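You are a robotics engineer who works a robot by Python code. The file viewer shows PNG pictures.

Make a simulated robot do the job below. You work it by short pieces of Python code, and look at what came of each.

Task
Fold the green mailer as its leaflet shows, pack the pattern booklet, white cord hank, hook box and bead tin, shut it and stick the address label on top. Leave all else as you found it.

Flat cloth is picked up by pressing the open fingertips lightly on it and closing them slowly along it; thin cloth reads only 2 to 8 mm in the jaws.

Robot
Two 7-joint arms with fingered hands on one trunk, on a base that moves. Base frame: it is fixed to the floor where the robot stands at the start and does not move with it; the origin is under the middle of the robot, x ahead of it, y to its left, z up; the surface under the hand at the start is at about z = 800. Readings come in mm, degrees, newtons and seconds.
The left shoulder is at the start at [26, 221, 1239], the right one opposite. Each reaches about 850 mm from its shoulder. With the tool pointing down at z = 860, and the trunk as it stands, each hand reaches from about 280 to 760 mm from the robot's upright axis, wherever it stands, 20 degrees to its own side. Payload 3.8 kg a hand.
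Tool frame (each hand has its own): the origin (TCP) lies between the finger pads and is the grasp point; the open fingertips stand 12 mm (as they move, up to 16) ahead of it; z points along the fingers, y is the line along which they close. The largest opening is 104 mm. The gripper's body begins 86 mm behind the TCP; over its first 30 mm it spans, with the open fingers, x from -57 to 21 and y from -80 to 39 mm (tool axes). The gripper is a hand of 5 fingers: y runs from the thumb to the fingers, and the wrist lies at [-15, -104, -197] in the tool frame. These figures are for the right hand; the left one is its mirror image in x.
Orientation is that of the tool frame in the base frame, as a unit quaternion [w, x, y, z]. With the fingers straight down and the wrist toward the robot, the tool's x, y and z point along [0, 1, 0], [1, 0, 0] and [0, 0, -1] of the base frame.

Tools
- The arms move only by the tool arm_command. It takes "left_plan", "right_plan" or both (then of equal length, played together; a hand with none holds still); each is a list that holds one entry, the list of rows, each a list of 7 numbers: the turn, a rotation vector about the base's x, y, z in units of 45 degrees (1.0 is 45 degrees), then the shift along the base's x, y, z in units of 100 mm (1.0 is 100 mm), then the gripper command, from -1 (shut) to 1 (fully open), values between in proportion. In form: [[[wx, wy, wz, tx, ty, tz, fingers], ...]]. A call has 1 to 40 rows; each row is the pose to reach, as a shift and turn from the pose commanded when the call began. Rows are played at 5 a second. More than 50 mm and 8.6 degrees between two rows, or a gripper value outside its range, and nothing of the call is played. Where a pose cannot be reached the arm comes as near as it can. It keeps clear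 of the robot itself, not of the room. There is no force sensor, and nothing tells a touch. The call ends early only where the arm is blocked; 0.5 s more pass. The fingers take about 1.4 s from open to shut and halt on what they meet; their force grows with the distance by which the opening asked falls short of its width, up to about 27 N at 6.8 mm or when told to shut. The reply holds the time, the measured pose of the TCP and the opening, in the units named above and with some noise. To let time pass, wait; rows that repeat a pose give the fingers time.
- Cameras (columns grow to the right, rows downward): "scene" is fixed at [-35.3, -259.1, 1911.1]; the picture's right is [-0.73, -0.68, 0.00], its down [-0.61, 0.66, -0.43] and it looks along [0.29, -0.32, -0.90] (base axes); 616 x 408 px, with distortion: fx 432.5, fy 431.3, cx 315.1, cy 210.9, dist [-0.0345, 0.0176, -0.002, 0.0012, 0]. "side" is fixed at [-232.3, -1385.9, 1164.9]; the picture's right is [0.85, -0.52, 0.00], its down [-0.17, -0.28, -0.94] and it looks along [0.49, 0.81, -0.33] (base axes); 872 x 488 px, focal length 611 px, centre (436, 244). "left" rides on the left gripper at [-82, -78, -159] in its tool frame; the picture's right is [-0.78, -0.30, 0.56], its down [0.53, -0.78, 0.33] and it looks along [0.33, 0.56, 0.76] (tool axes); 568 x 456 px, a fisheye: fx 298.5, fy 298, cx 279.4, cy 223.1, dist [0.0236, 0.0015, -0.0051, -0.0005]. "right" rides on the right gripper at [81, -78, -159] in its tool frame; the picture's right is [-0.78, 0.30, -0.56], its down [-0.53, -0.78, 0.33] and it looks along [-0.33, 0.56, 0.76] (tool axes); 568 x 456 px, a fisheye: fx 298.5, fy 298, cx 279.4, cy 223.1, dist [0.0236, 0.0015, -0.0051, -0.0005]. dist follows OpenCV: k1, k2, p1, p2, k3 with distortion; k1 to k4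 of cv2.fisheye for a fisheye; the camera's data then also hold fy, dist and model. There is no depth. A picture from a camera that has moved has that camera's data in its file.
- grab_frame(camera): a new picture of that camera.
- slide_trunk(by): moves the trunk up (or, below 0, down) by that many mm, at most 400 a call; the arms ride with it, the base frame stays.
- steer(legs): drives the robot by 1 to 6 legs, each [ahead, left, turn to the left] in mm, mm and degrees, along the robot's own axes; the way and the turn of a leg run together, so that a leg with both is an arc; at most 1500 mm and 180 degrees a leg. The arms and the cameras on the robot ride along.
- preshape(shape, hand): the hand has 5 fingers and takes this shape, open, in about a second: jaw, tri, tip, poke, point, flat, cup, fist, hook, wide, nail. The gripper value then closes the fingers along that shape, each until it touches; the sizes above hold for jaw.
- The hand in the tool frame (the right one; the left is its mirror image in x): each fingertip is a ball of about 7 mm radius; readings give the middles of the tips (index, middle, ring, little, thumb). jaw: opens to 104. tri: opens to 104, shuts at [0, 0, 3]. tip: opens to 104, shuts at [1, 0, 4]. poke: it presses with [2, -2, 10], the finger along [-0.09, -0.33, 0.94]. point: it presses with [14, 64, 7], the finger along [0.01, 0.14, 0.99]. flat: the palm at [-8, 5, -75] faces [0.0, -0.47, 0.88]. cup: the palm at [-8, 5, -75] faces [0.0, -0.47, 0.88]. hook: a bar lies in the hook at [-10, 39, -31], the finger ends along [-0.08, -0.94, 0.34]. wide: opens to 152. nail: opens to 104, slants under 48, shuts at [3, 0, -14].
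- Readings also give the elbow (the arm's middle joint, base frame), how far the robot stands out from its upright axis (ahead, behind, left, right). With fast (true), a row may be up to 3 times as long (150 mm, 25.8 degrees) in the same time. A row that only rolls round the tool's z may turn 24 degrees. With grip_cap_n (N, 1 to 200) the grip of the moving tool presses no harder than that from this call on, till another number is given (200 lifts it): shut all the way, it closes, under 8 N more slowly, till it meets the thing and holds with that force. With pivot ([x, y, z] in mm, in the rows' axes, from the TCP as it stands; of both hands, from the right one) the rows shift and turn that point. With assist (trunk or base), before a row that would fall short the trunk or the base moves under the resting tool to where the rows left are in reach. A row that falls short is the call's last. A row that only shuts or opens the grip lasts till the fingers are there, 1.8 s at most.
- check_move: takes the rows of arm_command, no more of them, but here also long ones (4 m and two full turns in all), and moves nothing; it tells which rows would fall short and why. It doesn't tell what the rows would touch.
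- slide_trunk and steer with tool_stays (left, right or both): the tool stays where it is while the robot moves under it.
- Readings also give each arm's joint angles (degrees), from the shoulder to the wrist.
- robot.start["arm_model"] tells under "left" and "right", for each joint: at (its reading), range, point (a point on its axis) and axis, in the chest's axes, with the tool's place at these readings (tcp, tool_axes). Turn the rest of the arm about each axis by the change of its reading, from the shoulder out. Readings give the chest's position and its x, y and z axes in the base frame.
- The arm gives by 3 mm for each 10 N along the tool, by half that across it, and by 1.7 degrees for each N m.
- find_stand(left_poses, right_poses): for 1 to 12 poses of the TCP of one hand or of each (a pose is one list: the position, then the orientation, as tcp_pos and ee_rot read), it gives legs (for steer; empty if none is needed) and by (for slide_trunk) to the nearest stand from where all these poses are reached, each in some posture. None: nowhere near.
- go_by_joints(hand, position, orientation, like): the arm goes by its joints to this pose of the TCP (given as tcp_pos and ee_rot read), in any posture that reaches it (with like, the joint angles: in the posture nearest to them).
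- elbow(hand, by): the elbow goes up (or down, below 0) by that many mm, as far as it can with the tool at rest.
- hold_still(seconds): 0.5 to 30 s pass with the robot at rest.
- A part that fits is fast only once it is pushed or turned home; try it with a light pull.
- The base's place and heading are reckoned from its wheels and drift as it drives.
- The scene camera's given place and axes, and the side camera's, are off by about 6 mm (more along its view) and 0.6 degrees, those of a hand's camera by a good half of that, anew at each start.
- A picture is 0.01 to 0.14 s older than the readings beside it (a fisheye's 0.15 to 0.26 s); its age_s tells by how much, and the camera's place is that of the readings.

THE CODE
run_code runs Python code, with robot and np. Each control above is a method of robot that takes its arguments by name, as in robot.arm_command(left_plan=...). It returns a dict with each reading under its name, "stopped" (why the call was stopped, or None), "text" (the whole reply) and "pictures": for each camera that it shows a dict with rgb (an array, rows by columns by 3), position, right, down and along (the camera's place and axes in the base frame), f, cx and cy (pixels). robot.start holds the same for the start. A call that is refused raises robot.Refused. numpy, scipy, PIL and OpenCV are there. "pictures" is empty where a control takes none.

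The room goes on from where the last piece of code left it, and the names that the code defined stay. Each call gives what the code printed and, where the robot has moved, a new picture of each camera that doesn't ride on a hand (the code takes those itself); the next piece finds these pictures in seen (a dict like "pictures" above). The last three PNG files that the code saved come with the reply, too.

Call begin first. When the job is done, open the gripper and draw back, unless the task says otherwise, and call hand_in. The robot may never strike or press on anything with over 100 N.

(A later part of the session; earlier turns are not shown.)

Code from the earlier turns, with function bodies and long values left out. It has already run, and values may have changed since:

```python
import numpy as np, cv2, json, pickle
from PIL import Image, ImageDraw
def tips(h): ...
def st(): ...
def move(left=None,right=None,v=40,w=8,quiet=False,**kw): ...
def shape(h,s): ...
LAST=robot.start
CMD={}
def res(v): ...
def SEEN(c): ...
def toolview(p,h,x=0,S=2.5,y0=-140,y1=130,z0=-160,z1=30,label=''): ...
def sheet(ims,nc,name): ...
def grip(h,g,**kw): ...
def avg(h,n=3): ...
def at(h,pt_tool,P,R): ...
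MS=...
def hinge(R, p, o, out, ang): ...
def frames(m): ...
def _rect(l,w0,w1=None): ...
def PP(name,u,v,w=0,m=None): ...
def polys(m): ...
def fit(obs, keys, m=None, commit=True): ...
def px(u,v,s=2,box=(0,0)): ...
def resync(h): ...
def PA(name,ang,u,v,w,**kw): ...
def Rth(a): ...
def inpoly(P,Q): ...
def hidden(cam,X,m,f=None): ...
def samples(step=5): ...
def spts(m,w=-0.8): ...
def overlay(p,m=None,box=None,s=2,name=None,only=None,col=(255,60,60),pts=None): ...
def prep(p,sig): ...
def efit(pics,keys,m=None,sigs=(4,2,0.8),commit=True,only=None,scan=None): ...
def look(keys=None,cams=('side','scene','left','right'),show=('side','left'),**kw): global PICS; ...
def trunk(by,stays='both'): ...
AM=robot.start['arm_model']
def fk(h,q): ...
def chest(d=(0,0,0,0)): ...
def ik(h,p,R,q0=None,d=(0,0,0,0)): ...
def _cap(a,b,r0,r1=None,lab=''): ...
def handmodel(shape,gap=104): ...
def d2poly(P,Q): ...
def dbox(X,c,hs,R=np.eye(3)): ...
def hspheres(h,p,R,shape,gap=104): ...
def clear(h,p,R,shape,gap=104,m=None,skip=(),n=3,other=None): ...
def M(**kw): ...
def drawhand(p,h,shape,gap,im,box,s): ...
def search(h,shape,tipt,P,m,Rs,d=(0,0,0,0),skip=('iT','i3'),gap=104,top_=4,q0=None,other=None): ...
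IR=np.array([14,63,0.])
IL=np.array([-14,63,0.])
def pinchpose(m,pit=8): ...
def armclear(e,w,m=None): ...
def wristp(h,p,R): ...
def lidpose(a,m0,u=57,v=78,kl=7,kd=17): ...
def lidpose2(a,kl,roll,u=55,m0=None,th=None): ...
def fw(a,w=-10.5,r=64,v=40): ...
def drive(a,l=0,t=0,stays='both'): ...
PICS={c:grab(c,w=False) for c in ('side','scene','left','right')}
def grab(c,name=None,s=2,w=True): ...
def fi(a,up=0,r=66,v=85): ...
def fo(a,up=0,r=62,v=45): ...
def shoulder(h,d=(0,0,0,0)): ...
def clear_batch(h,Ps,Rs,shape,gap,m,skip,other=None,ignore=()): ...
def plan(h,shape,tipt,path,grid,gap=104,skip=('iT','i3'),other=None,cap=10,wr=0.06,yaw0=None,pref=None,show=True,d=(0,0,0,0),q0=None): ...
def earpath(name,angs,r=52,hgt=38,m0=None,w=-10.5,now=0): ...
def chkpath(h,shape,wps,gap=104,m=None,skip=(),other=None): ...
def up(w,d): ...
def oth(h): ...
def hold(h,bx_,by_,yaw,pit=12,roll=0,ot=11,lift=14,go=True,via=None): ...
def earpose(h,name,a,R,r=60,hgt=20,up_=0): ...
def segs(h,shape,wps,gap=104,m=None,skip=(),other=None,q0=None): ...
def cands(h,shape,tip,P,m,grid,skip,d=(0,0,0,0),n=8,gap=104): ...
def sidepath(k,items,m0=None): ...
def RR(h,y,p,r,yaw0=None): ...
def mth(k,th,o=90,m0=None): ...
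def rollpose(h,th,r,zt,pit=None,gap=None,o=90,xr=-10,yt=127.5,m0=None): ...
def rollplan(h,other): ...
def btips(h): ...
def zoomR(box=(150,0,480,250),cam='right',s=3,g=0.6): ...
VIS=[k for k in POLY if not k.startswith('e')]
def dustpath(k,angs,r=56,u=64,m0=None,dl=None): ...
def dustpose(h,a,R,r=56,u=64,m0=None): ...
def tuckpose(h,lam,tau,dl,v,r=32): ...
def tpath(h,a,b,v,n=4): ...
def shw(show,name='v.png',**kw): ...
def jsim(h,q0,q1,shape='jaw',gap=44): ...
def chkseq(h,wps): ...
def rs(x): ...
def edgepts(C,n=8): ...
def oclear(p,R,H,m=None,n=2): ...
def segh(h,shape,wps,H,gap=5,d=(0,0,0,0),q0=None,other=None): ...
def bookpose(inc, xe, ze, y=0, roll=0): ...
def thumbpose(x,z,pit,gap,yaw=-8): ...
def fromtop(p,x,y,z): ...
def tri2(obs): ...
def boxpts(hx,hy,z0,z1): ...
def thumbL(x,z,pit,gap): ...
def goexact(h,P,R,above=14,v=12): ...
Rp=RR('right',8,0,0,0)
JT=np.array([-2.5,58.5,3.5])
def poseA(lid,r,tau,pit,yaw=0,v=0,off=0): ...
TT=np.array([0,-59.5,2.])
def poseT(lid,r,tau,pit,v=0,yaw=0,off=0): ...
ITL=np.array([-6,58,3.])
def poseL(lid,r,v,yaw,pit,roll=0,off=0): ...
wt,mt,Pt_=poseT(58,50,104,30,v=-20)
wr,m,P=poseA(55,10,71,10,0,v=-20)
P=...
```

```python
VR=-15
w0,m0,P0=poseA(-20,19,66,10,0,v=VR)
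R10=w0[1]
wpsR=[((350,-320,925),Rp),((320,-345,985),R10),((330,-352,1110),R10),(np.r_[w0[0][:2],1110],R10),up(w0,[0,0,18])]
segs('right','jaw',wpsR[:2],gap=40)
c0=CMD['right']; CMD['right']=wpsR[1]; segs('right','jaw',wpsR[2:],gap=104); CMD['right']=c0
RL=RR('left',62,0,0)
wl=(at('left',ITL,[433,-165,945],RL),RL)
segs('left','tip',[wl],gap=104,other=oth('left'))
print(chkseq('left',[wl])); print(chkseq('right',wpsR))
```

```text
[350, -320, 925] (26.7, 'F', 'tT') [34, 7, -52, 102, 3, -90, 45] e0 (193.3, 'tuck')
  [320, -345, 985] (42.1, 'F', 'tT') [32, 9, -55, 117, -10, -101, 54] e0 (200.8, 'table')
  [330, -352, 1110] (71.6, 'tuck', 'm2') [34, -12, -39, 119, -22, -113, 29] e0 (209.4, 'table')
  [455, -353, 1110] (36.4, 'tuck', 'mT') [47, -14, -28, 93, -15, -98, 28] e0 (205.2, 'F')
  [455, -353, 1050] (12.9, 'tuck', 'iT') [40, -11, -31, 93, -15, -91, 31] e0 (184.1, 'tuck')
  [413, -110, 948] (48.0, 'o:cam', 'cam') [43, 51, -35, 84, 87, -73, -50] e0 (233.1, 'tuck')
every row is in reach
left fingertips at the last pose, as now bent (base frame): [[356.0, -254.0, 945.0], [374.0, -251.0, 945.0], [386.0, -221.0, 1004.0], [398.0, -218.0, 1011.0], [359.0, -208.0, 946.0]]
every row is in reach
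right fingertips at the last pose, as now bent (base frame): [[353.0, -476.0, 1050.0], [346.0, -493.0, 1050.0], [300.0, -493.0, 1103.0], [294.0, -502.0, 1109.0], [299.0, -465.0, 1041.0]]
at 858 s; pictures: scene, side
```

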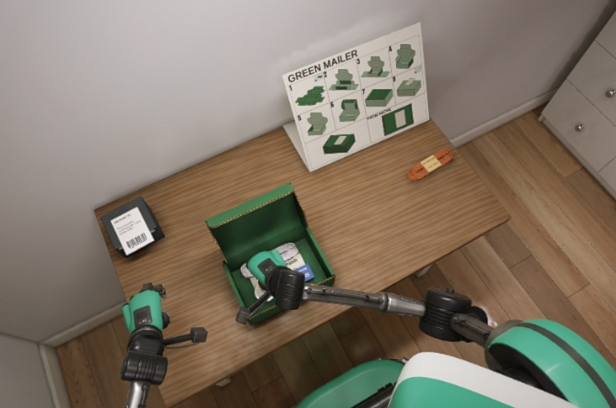

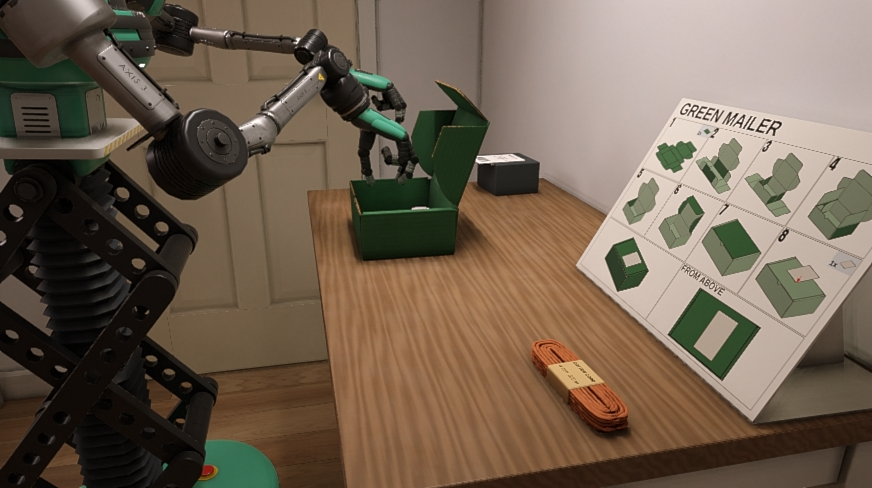

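```python
ok=move(right=wpsR[:2],v=20,quiet=True)
trunk(60)
shape('right','jaw'); shape('left','tip')
R25=RR('right',0,25,0)
wps2=[((350,-352,1100),R25),(np.r_[w0[0][:2],1105],R25),(w0[0]+[0,0,45],R10),up(w0,[0,0,18])]
segs('right','jaw',wps2,gap=104)
ok=ok and move(right=wps2,v=25,quiet=True)
ok=ok and move(left=[wl],v=25)
look(['x','y','yaw','lid','tuck','dL','dR'],cams=('side','scene','left','right'),show=('side','left','right'))
print(LAST['left_fingertips'],LAST['right_fingertips'])
```

```text
None [-381.0, 75.0] []
left p [401.9 -67.1 960.3] err [1.9 2.9 0.3] ang 0.2 gap 29.9 tri q [14, 66, -32, 108, 30, -37, 41] elb [ -39.  104. 1182.]
right p [ 320.6 -343.2  985.4] err [0.6 1.8 0.4] ang 0.2 gap 39.5 tri q [28, 12, -58, 111, -12, -92, 59] elb [  47. -632. 1055.]
  [350, -352, 1100] (62.5, 'tuck', 'mT') [36, 12, -57, 119, -18, -95, 56] e0 (258.7, 'table')
  [455, -353, 1105] (44.3, 'tuck', 'mT') [44, 8, -51, 99, -11, -83, 54] e0 (223.0, 'tuck')
  [455, -353, 1077] (32.0, 'tuck', 'iT') [47, 4, -46, 90, 1, -88, 48] e0 (204.2, 'tuck')
  [455, -353, 1050] (12.9, 'tuck', 'iT') [45, 4, -47, 89, 0, -85, 49] e0 (184.1, 'tuck')
left p [ 414.5 -108.1  949.5] err [1.1 2.  1.5] ang 0.3 gap 95.5 tip q [45, 50, -48, 75, 93, -64, -57] elb [  62.   57. 1179.]
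right p [ 456.  -352.3 1050.9] err [1.3 0.8 0.8] ang 0.3 gap 102.4 jaw q [45, 4, -47, 89, -1, -85, 49] elb [ 118. -598. 1112.]
fit {'x': 385.4, 'y': -337.9, 'yaw': -1.9, 'lid': -20.6, 'tuck': 67.8, 'dL': 93.3, 'dR': 92.0} score 785.5
[[-0.2, 56.0, 3.2], [9.1, -4.1, -46.8], [25.2, -7.0, -55.1], [36.8, -8.1, -61.7], [0.0, -58.9, 0.9]] [[5.7, 58.7, 3.0], [-10.8, 59.4, 3.9], [-27.3, 59.0, -0.5], [-42.3, 54.6, -17.0], [0.3, -58.5, 2.0]]
at 873 s; pictures: scene, side, v.png
```

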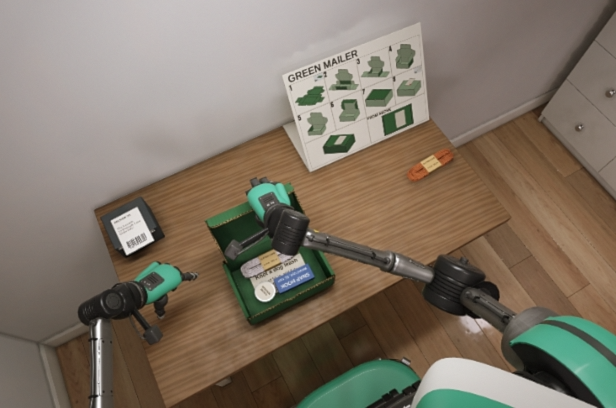

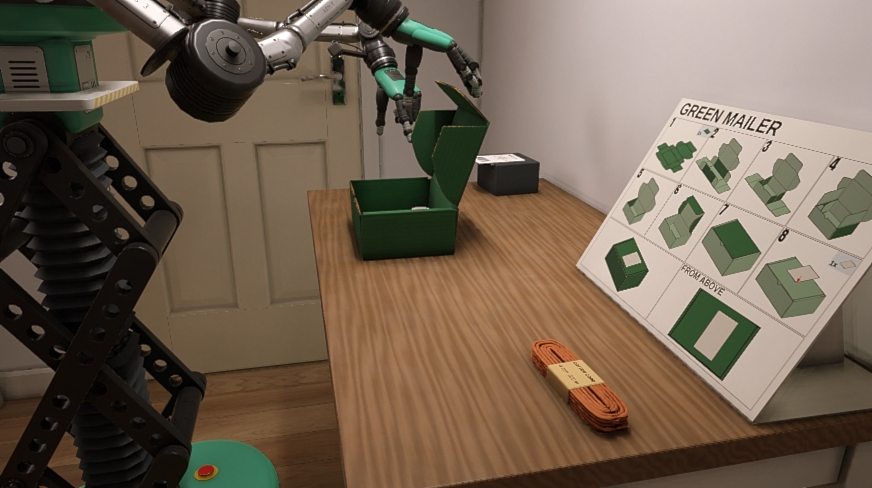

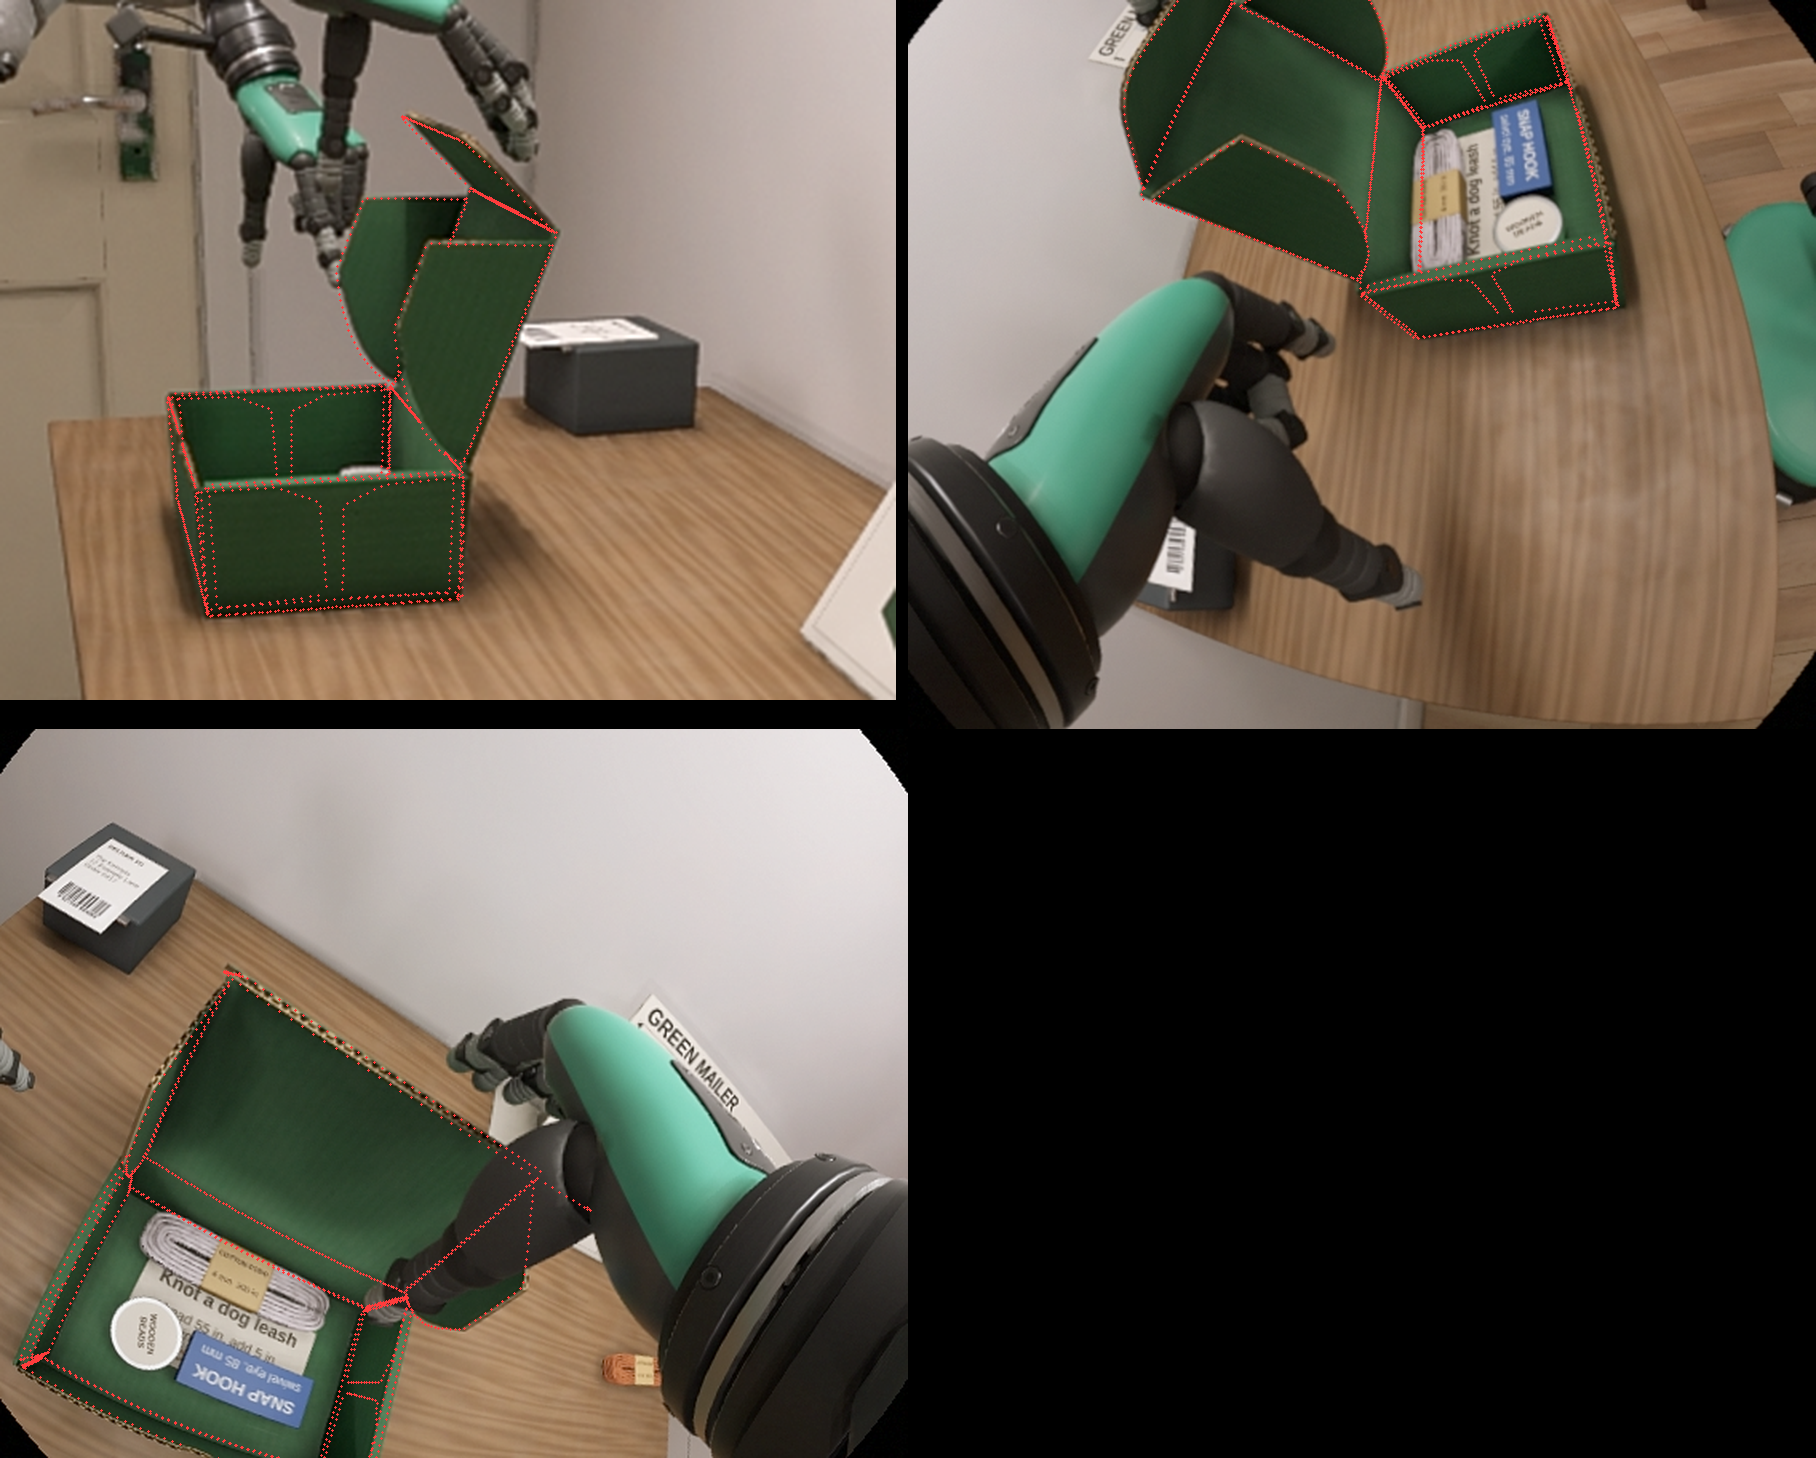

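```python
ITL=np.array([-0.2,56,3.2]); MS['x']=386.5; MS['yaw']=-2.1
def A(lid): 
    tau=np.interp(lid,[-20,15],[67.5,72]); return poseA(lid,20-7*np.radians(lid+20),tau,10,0,v=VR)[0]
move(right=[up(A(-20),[0,0,5])],v=8,quiet=True)
move(right=[A(l) for l in range(-20,13,4)],v=6)
MS['lid']=12; MS['tuck']=72
look(['x','y','yaw','lid','tuck','dL','dR'],cams=('side','scene','left','right'),show=('side','left','right'),scan={'lid':range(-5,25,3)})
```

```text
left p [ 415.5 -106.   949.1] err [2.1 4.1 1.1] ang 0.3 gap 95.5 tip q [45, 50, -48, 75, 93, -64, -57] elb [  62.   57. 1179.]
right p [ 363.7 -347.8 1033.5] err [0.1 1.7 2.7] ang 0.6 gap 102.0 jaw q [34, 9, -53, 108, -6, -93, 54] elb [  78. -622. 1078.]
fit {'x': 380.9, 'y': -337.7, 'yaw': -1.2, 'lid': 10.6, 'tuck': 70.4, 'dL': 94.5, 'dR': 91.9} score 708.5
at 882 s; pictures: scene, side, v.png
```

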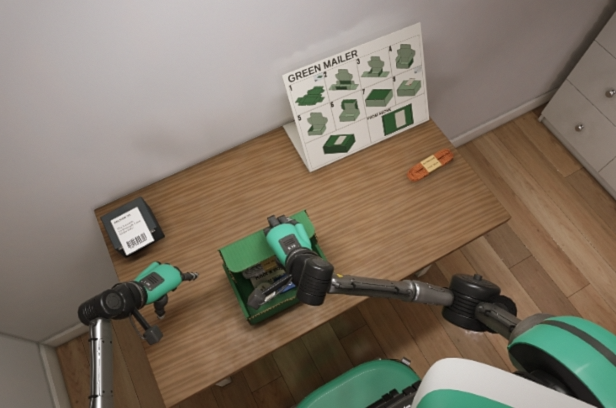

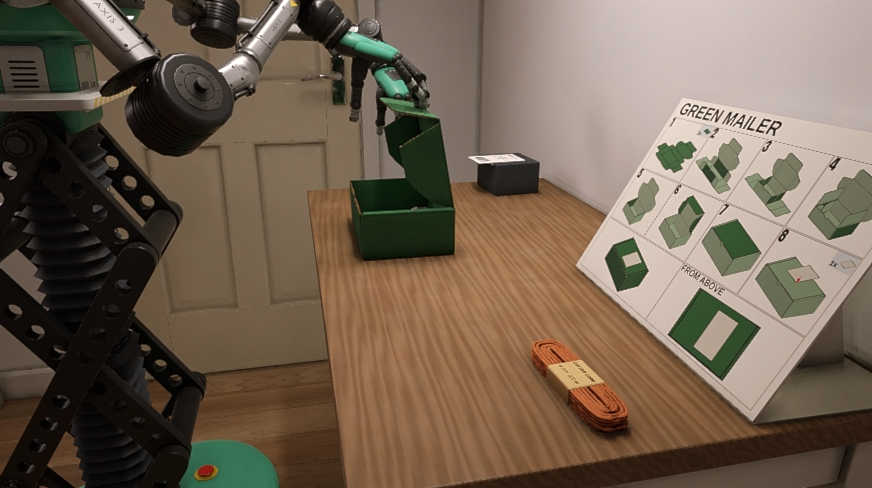

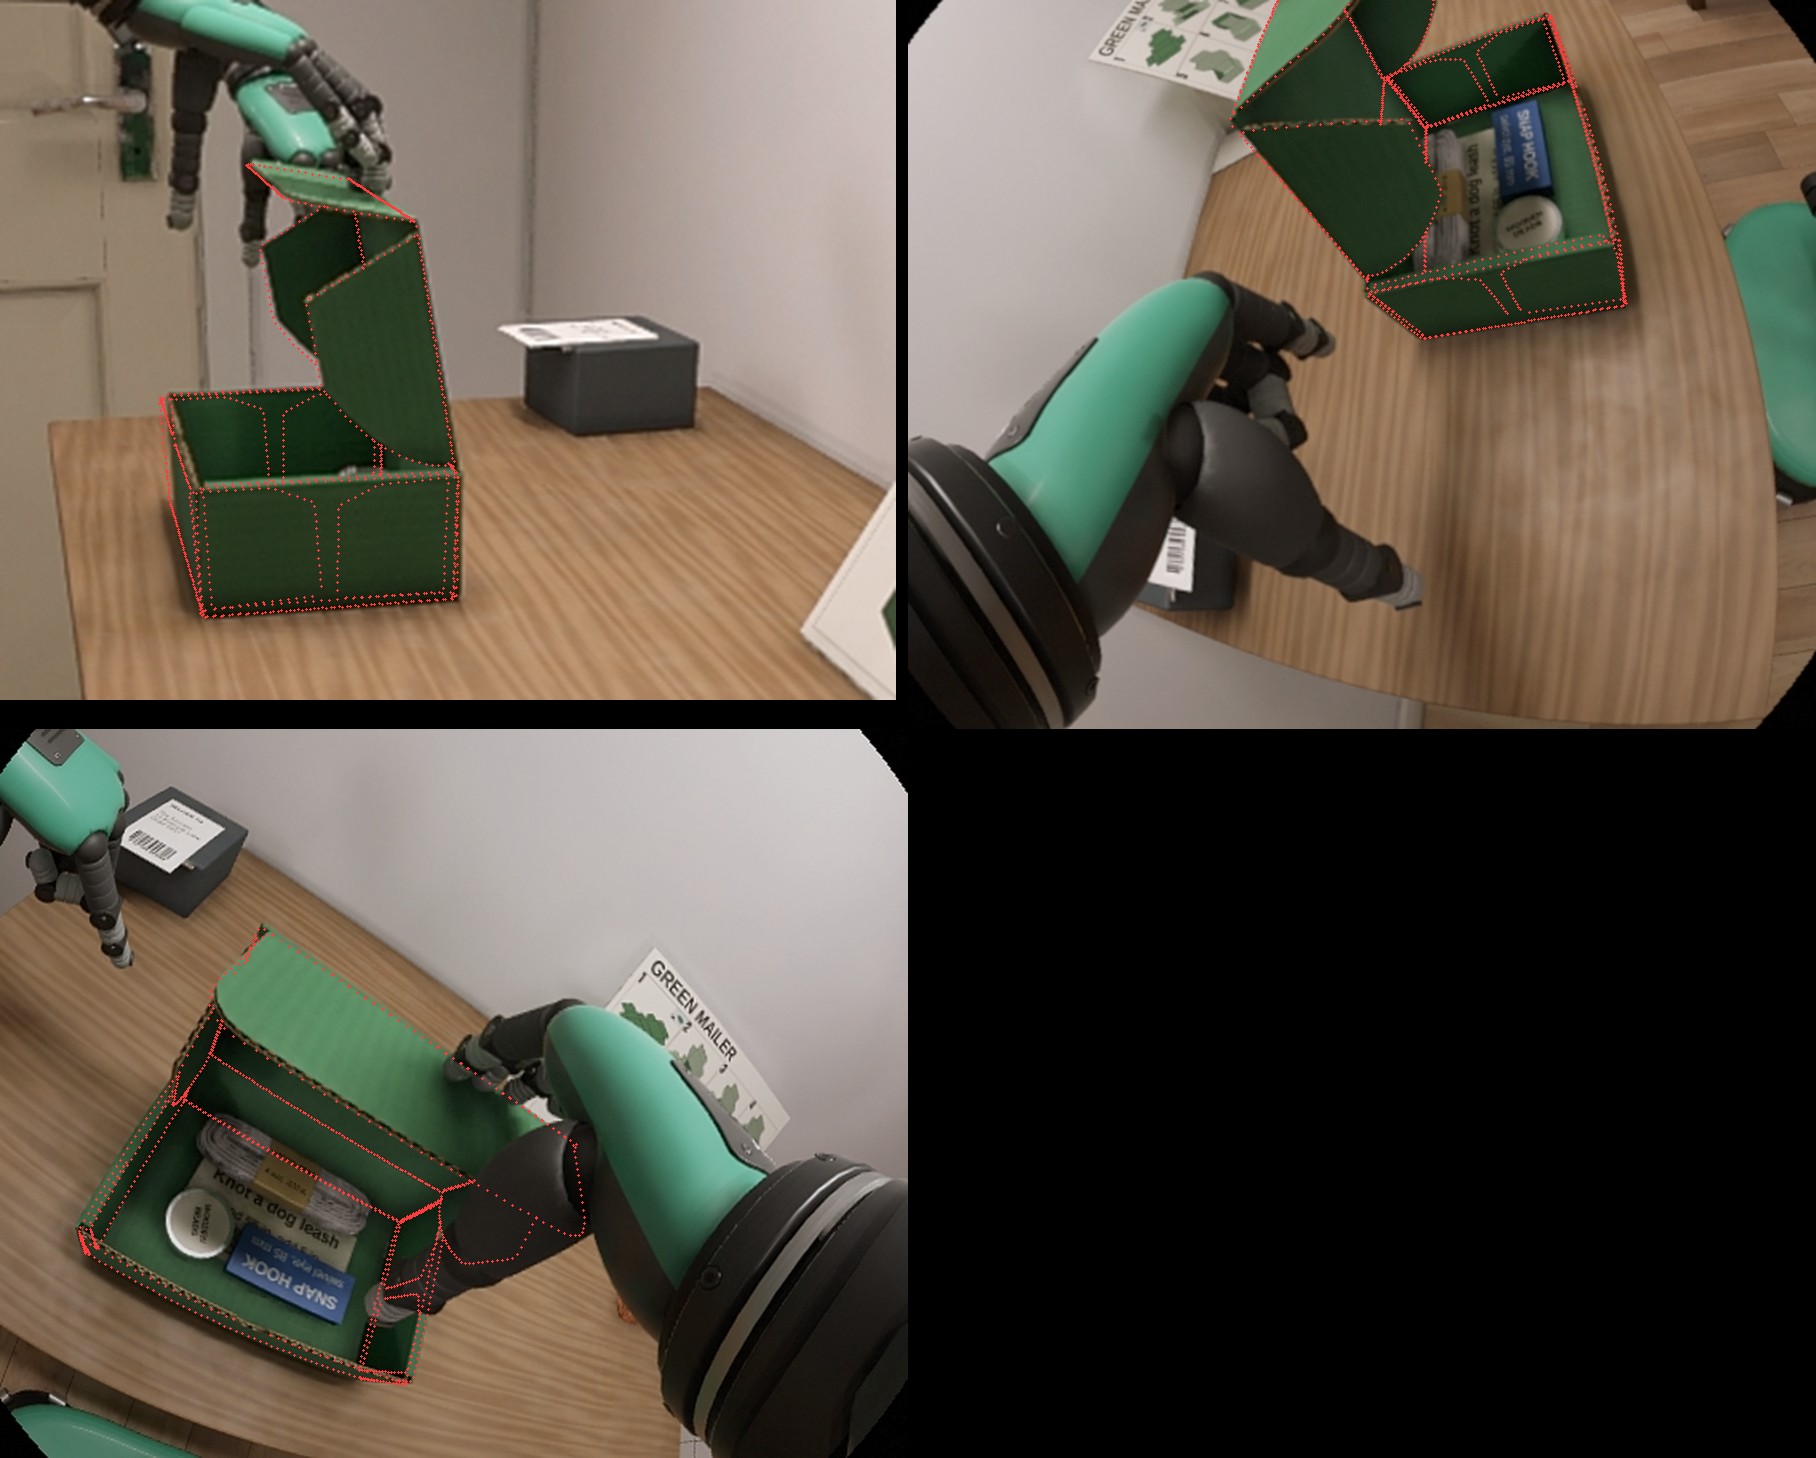

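```python
MS['x']=386.5; MS['yaw']=-2.1
efit([PICS[c] for c in ('side','scene','left','right')],['Bk','F','lid','tuck','dL','dR'],only=VIS)
print(MS)
def fpos(h,i,panel): 
    R,p=frames(MS)[panel]; return ((tips(h)[i]-p)@R).round(1)
print(fpos('right',0,'tuck'),fpos('right',1,'tuck'))
```

```text
fit {'Bk': 93.4, 'F': 85.3, 'lid': 5.7, 'tuck': 70.9, 'dL': 94.3, 'dR': 93.8} score 605.9
{'x': 386.5, 'y': -337.6938653351474, 'z': 803.3, 'yaw': -2.1, 'pitch': 0, 'roll': 0, 'F': 85.3471667205976, 'Bk': 93.41686420598005, 'lid': 5.685558151417957, 'tuck': 70.89588371478531, 'eFL': 90, 'eFR': 90, 'eBL': 90, 'eBR': 90, 'oL': 90, 'oR': 90, 'sL': 90, 'sR': 90, 'iL': 90, 'iR': 90, 'dL': 94.31968581378777, 'dR': 93.75430499163997}
[20.5 -5.3 -7.9] [ 13.4 -22.  -12.5]
at 882 s; pictures: none, as the robot has not moved
```

```python
def A(lid): return poseA(lid,np.interp(lid,[6,55],[17,12]),71.5,10,0,v=-14)[0]
print(A(7)[0]-CMD['right'][0])
move(right=[A(l) for l in range(10,31,4)],v=6)
MS['lid']=30
look(['Bk','lid','tuck','dL','dR'],cams=('side','scene','left','right'),show=('side','left','right'),scan={'lid':range(15,40,3)})
print(fpos('right',0,'tuck'),fpos('right',1,'tuck'))
```

```text
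[-6.40095135  1.39396025  0.23224642]
left p [ 415.2 -106.   949.2] err [1.8 4.1 1.2] ang 0.3 gap 95.5 tip q [45, 50, -48, 75, 93, -64, -57] elb [  62.   57. 1179.]
right p [ 300.6 -345.3 1005.1] err [-0.5  0.8  2.6] ang 0.7 gap 101.2 jaw q [28, 13, -59, 116, -12, -95, 59] elb [  43. -638. 1057.]
fit {'Bk': 95.4, 'lid': 27.3, 'tuck': 70.2, 'dL': 91.8, 'dR': 94.0} score 531.2
[ 14.2  -3.4 -12.5] [ 12.6 -21.7 -10.9]
at 889 s; pictures: scene, side, v.png
```

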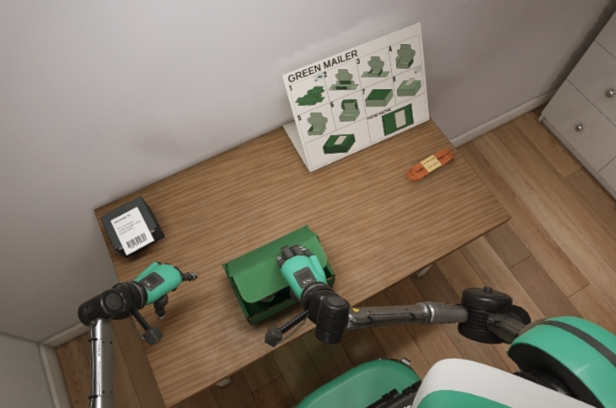

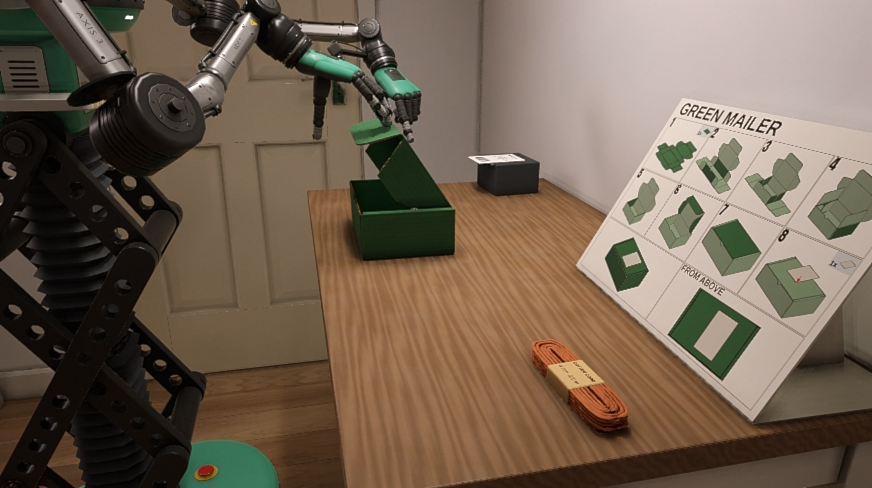

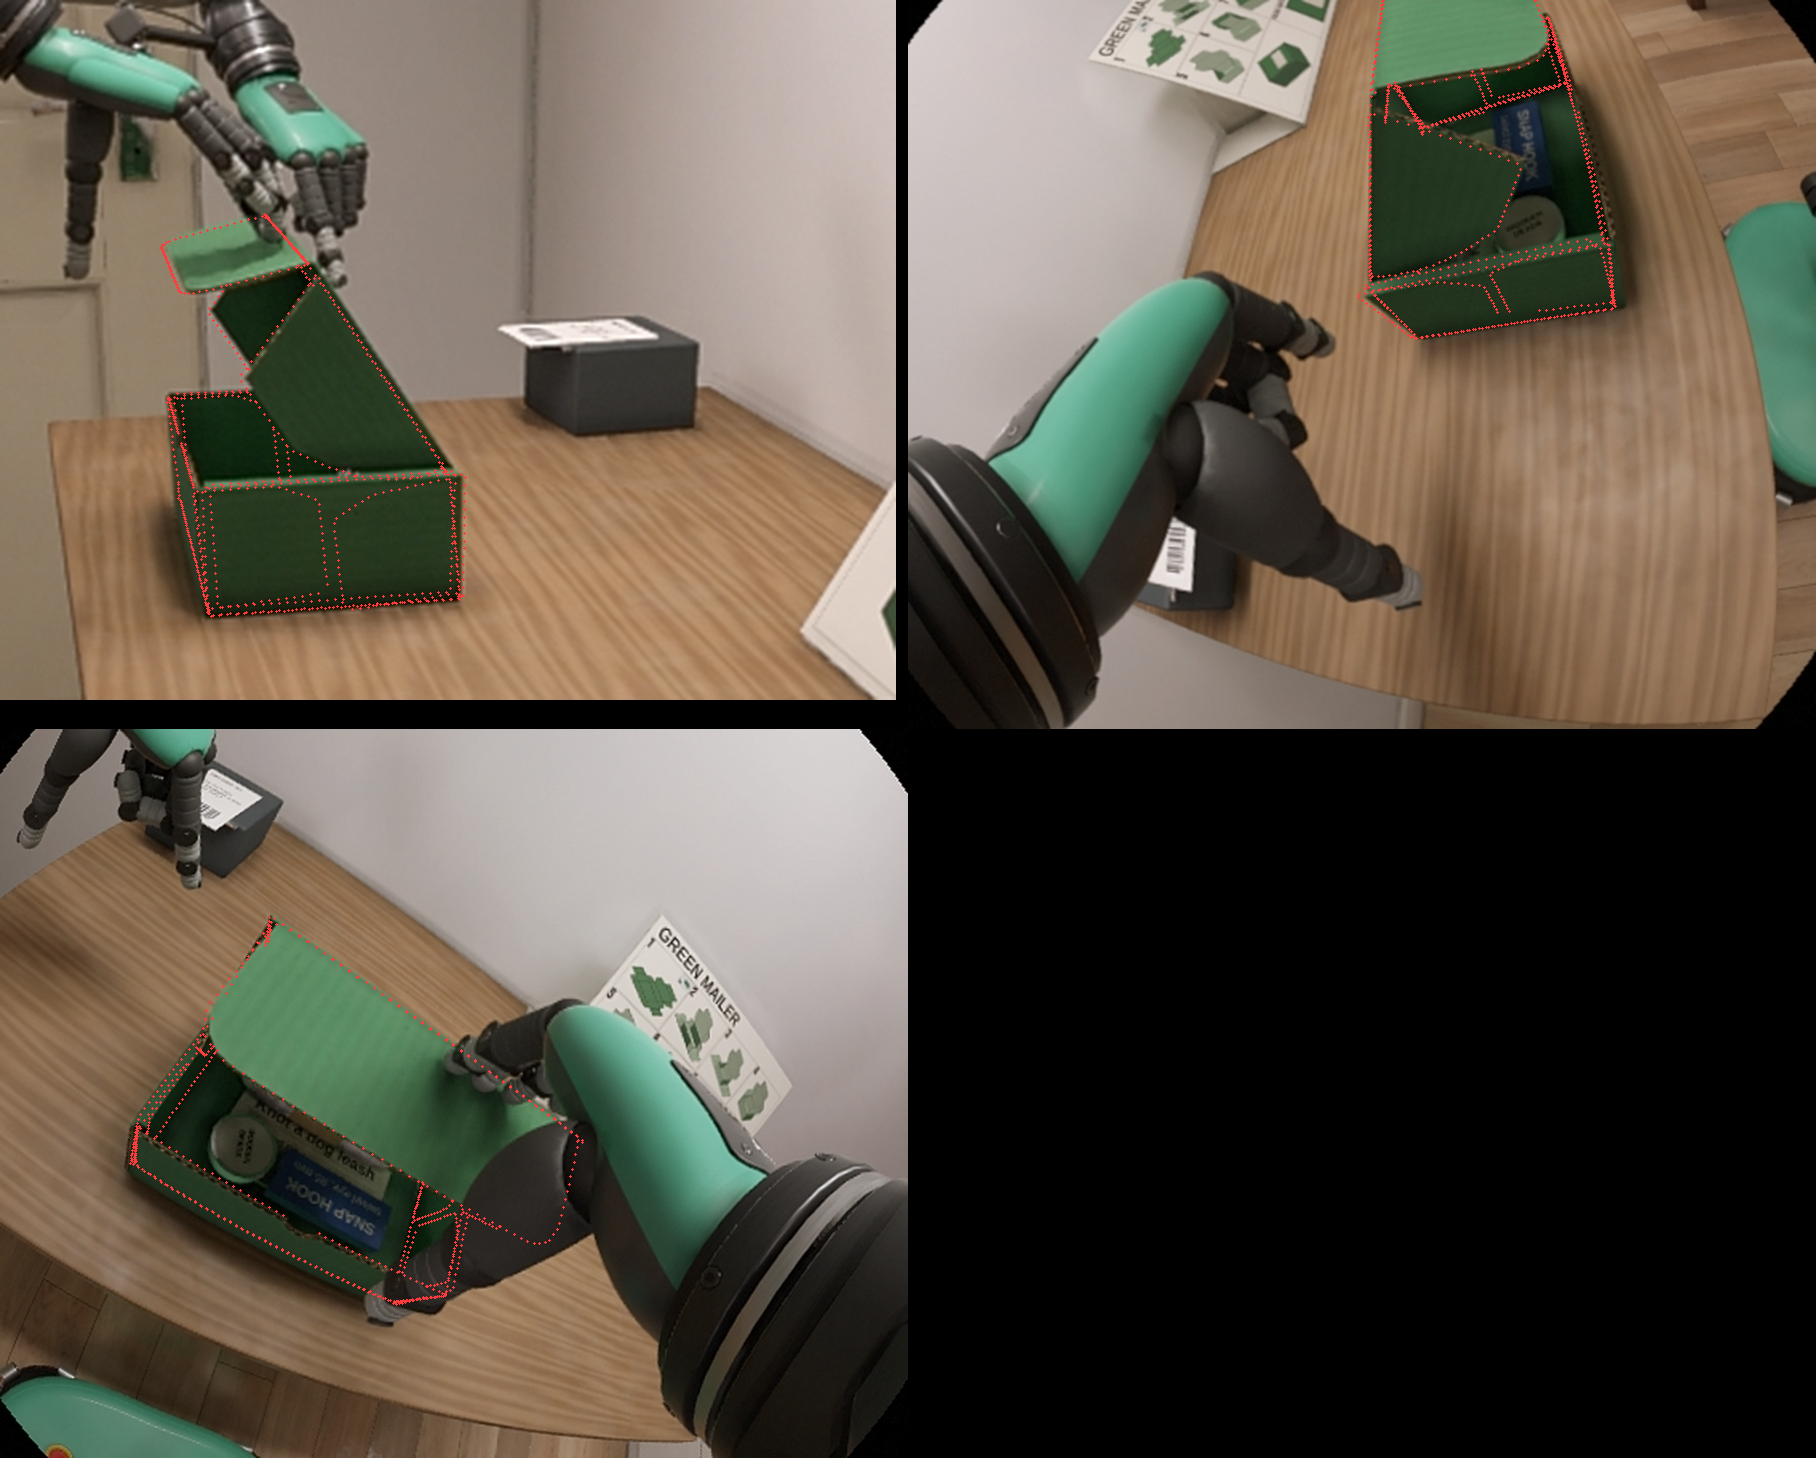

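```python
MS['Bk']=93.0
move(right=[A(l) for l in range(33,43,3)],v=4)
MS['lid']=42
look(['Bk','lid','tuck','dL','dR'],cams=('side','scene','left','right'),show=('side','left'),scan={'lid':range(25,48,3)})
print(fpos('right',0,'tuck'),fpos('right',1,'tuck'))
def zm(c,box,s=4,g=0.6):
    p=PICS[c]; return Image.fromarray((255*(p['rgb'][box[1]:box[3],box[0]:box[2]]/255.)**g).astype(np.uint8)).resize((int((box[2]-box[0])*s),int((box[3]-box[1])*s)),Image.LANCZOS)
sheet([zm('side',(300,100,480,270),5),zm('left',(270,20,480,230),4)],2,'c.png')
```

```text
left p [ 415.6 -106.2  949.2] err [2.1 3.9 1.2] ang 0.3 gap 95.5 tip q [45, 50, -48, 75, 93, -64, -57] elb [  62.   57. 1179.]
right p [ 277.7 -343.9  981.3] err [-1.2  1.3  0.7] ang 0.4 gap 103.2 jaw q [24, 14, -62, 117, -15, -94, 62] elb [  28. -641. 1050.]
fit {'Bk': 91.5, 'lid': 43.5, 'tuck': 67.2, 'dL': 89.7, 'dR': 93.9} score 541.2
[ 16.7  -2.1 -12. ] [ 15.4 -20.6 -10.1]
at 897 s; pictures: scene, side, v.png, c.png
```

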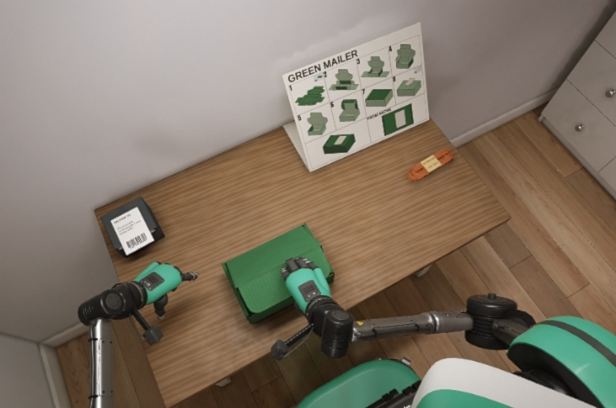

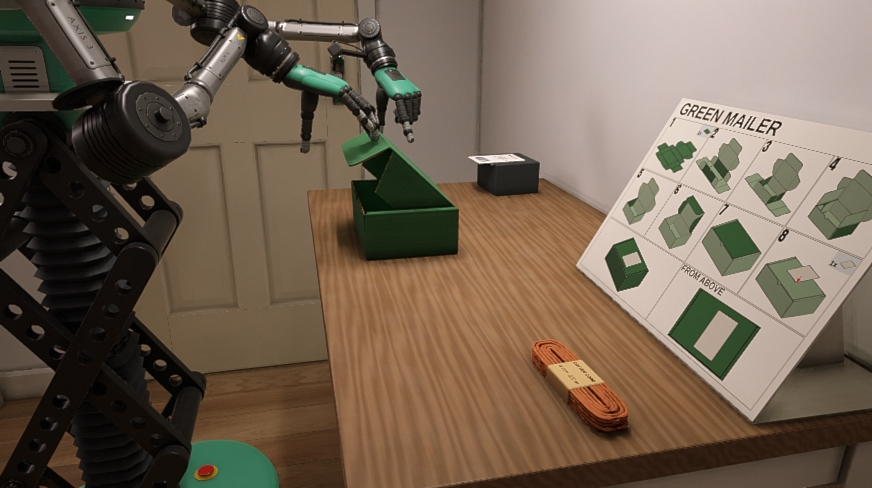

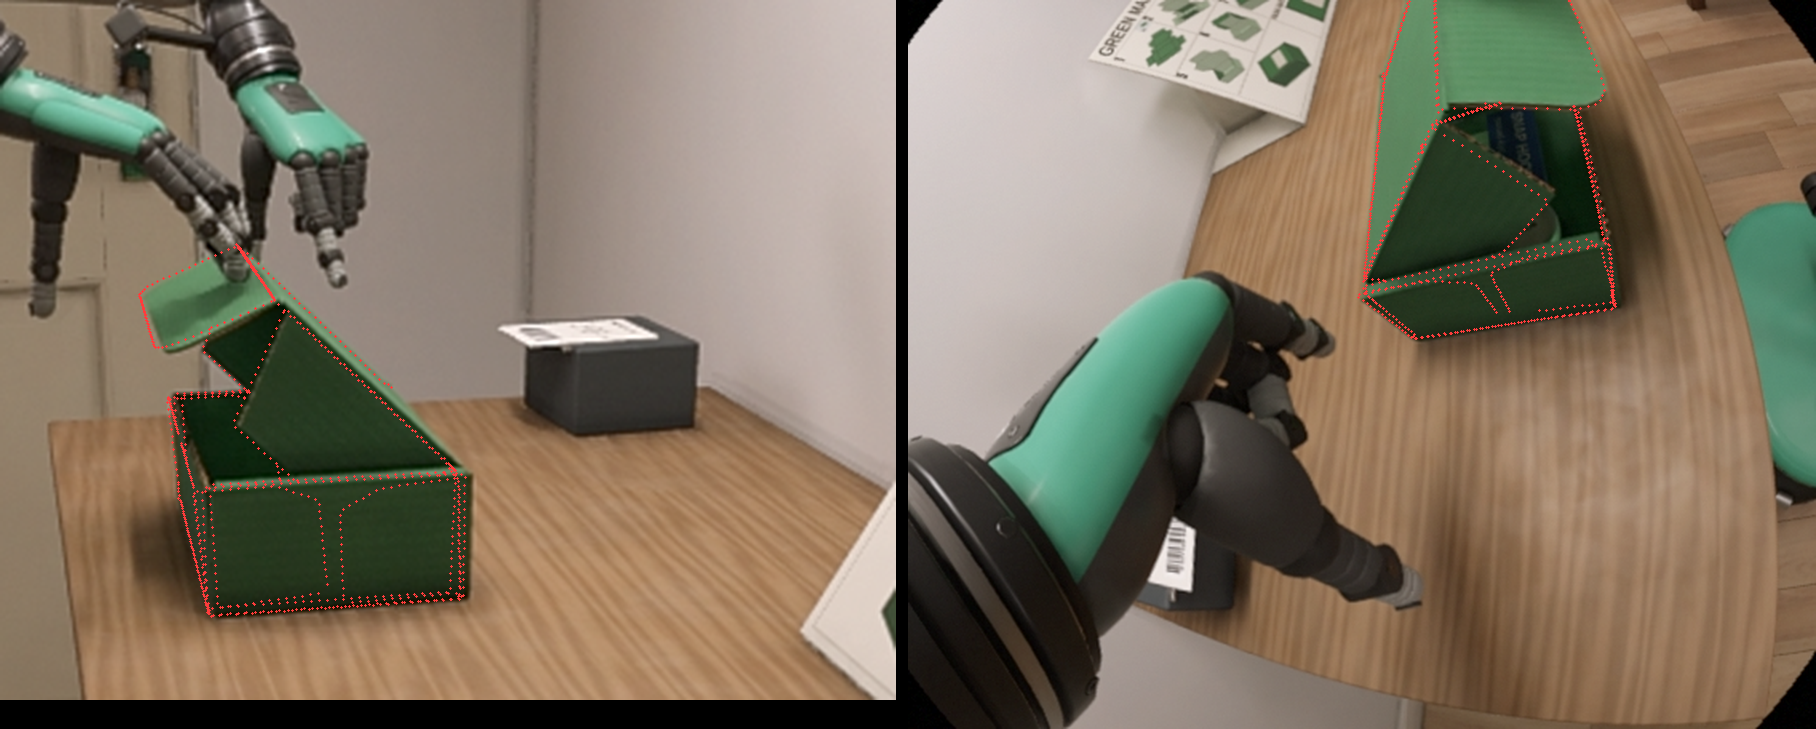

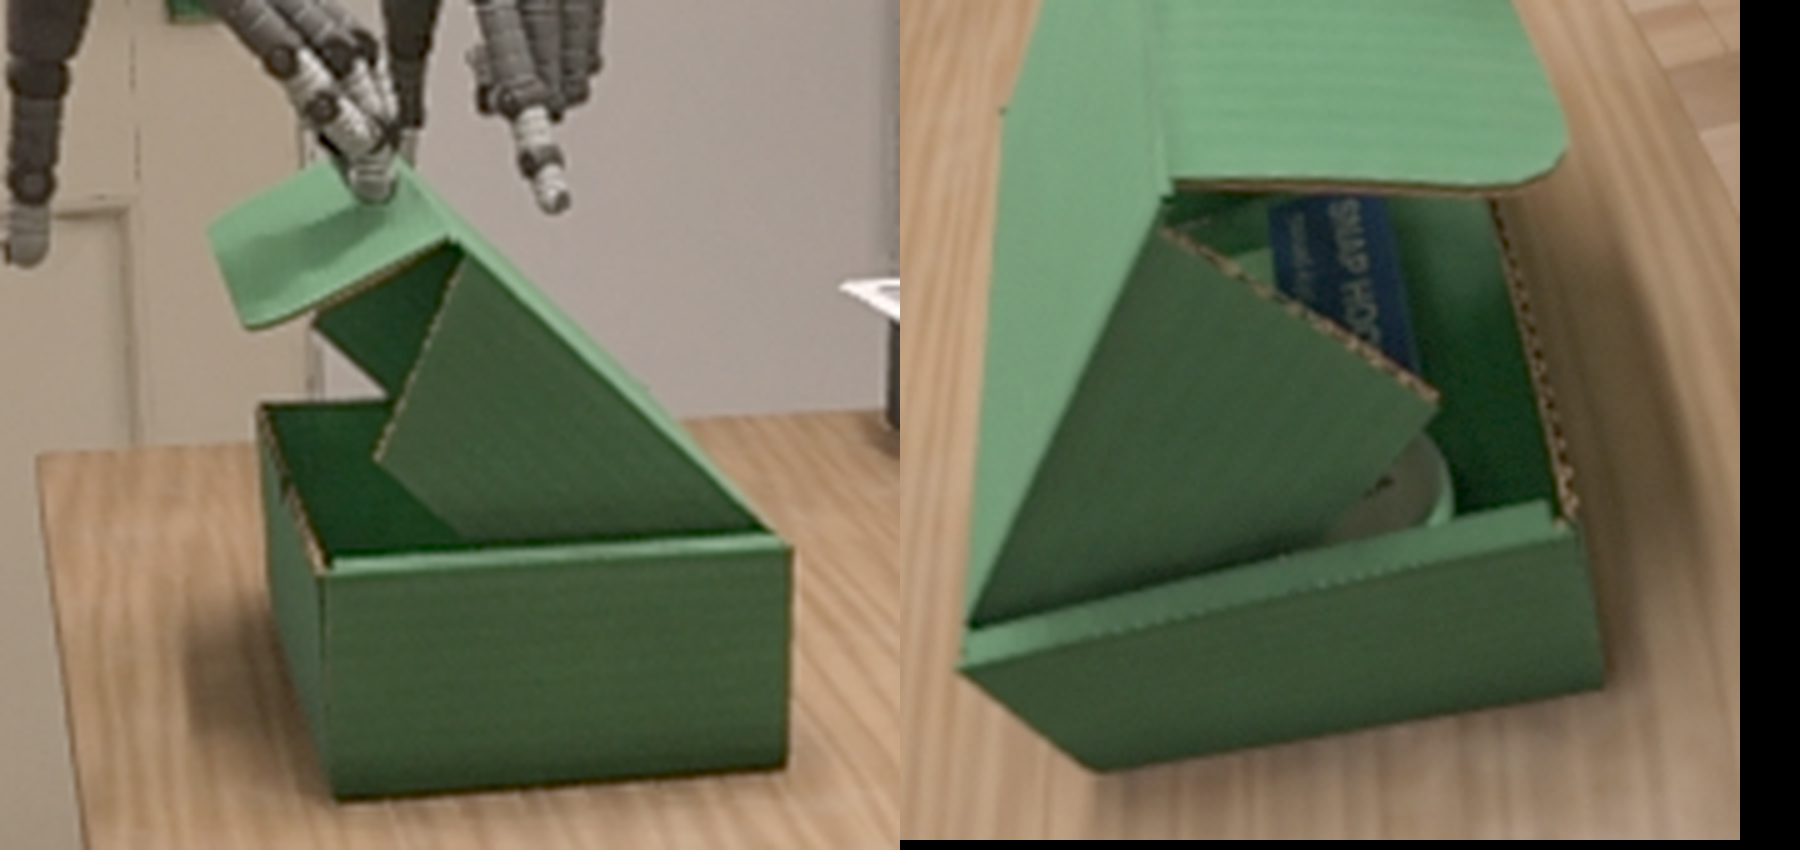

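```python
PL=lambda:[PICS[c] for c in ('side','scene','left','right')]
efit(PL(),['x','y','yaw','Bk','F','lid','tuck','dL','dR'],only=VIS)
r0=fpos('right',0,'tuck')/2+fpos('right',1,'tuck')/2; print(r0,MS)
def Acont(l1,dr,pit=10):
    # continue from the present commanded pose along the model arc
    l0=MS['lid']; P0=PP('tuck',r0[0],r0[1],r0[2],MS); out=[]
    for t in np.linspace(0,1,int(abs(l1-l0)/3)+2)[1:]:
        P=PP('tuck',r0[0]+dr*t,r0[1],r0[2],M(lid=l0+(l1-l0)*t)); out.append((CMD['right'][0]+P-P0,CMD['right'][1]))
    return out
tgt=54+90-MS['Bk']
move(right=Acont(tgt,-0.5),v=4)
MS['lid']=tgt
look(['x','y','yaw','Bk','lid','tuck'],cams=('side','scene','left','right'),show=('side','left','right'))
print(fpos('right',0,'tuck'),fpos('right',1,'tuck'))
```

```text
fit {'x': 385.3, 'y': -336.2, 'yaw': -0.5, 'Bk': 90.5, 'F': 89.5, 'lid': 44.2, 'tuck': 68.5, 'dL': 91.3, 'dR': 93.6} score 550.2
[ 17.1  -11.45 -11.15] {'x': 385.31067440606023, 'y': -336.1867966994988, 'z': 803.3, 'yaw': -0.4893415843924994, 'pitch': 0, 'roll': 0, 'F': 89.52696408206111, 'Bk': 90.48401214114374, 'lid': 44.22851396356691, 'tuck': 68.48151305404703, 'eFL': 90, 'eFR': 90, 'eBL': 90, 'eBR': 90, 'oL': 90, 'oR': 90, 'sL': 90, 'sR': 90, 'iL': 90, 'iR': 90, 'dL': 91.29535650093044, 'dR': 93.62553919598395}
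left p [ 415.4 -105.9  949.2] err [2.  4.1 1.2] ang 0.3 gap 95.5 tip q [45, 50, -48, 75, 93, -64, -57] elb [  62.   57. 1179.]
right p [ 263.8 -343.7  960.3] err [0.4 1.4 0.9] ang 0.6 gap 102.8 jaw q [21, 16, -64, 118, -18, -93, 64] elb [  13. -651. 1044.]
fit {'x': 385.5, 'y': -336.9, 'yaw': -0.3, 'Bk': 90.4, 'lid': 53.9, 'tuck': 68.2} score 588.5
[ 15.   -1.9 -12.4] [ 16.9 -20.4 -11. ]
at 903 s; pictures: scene, side, v.png
```

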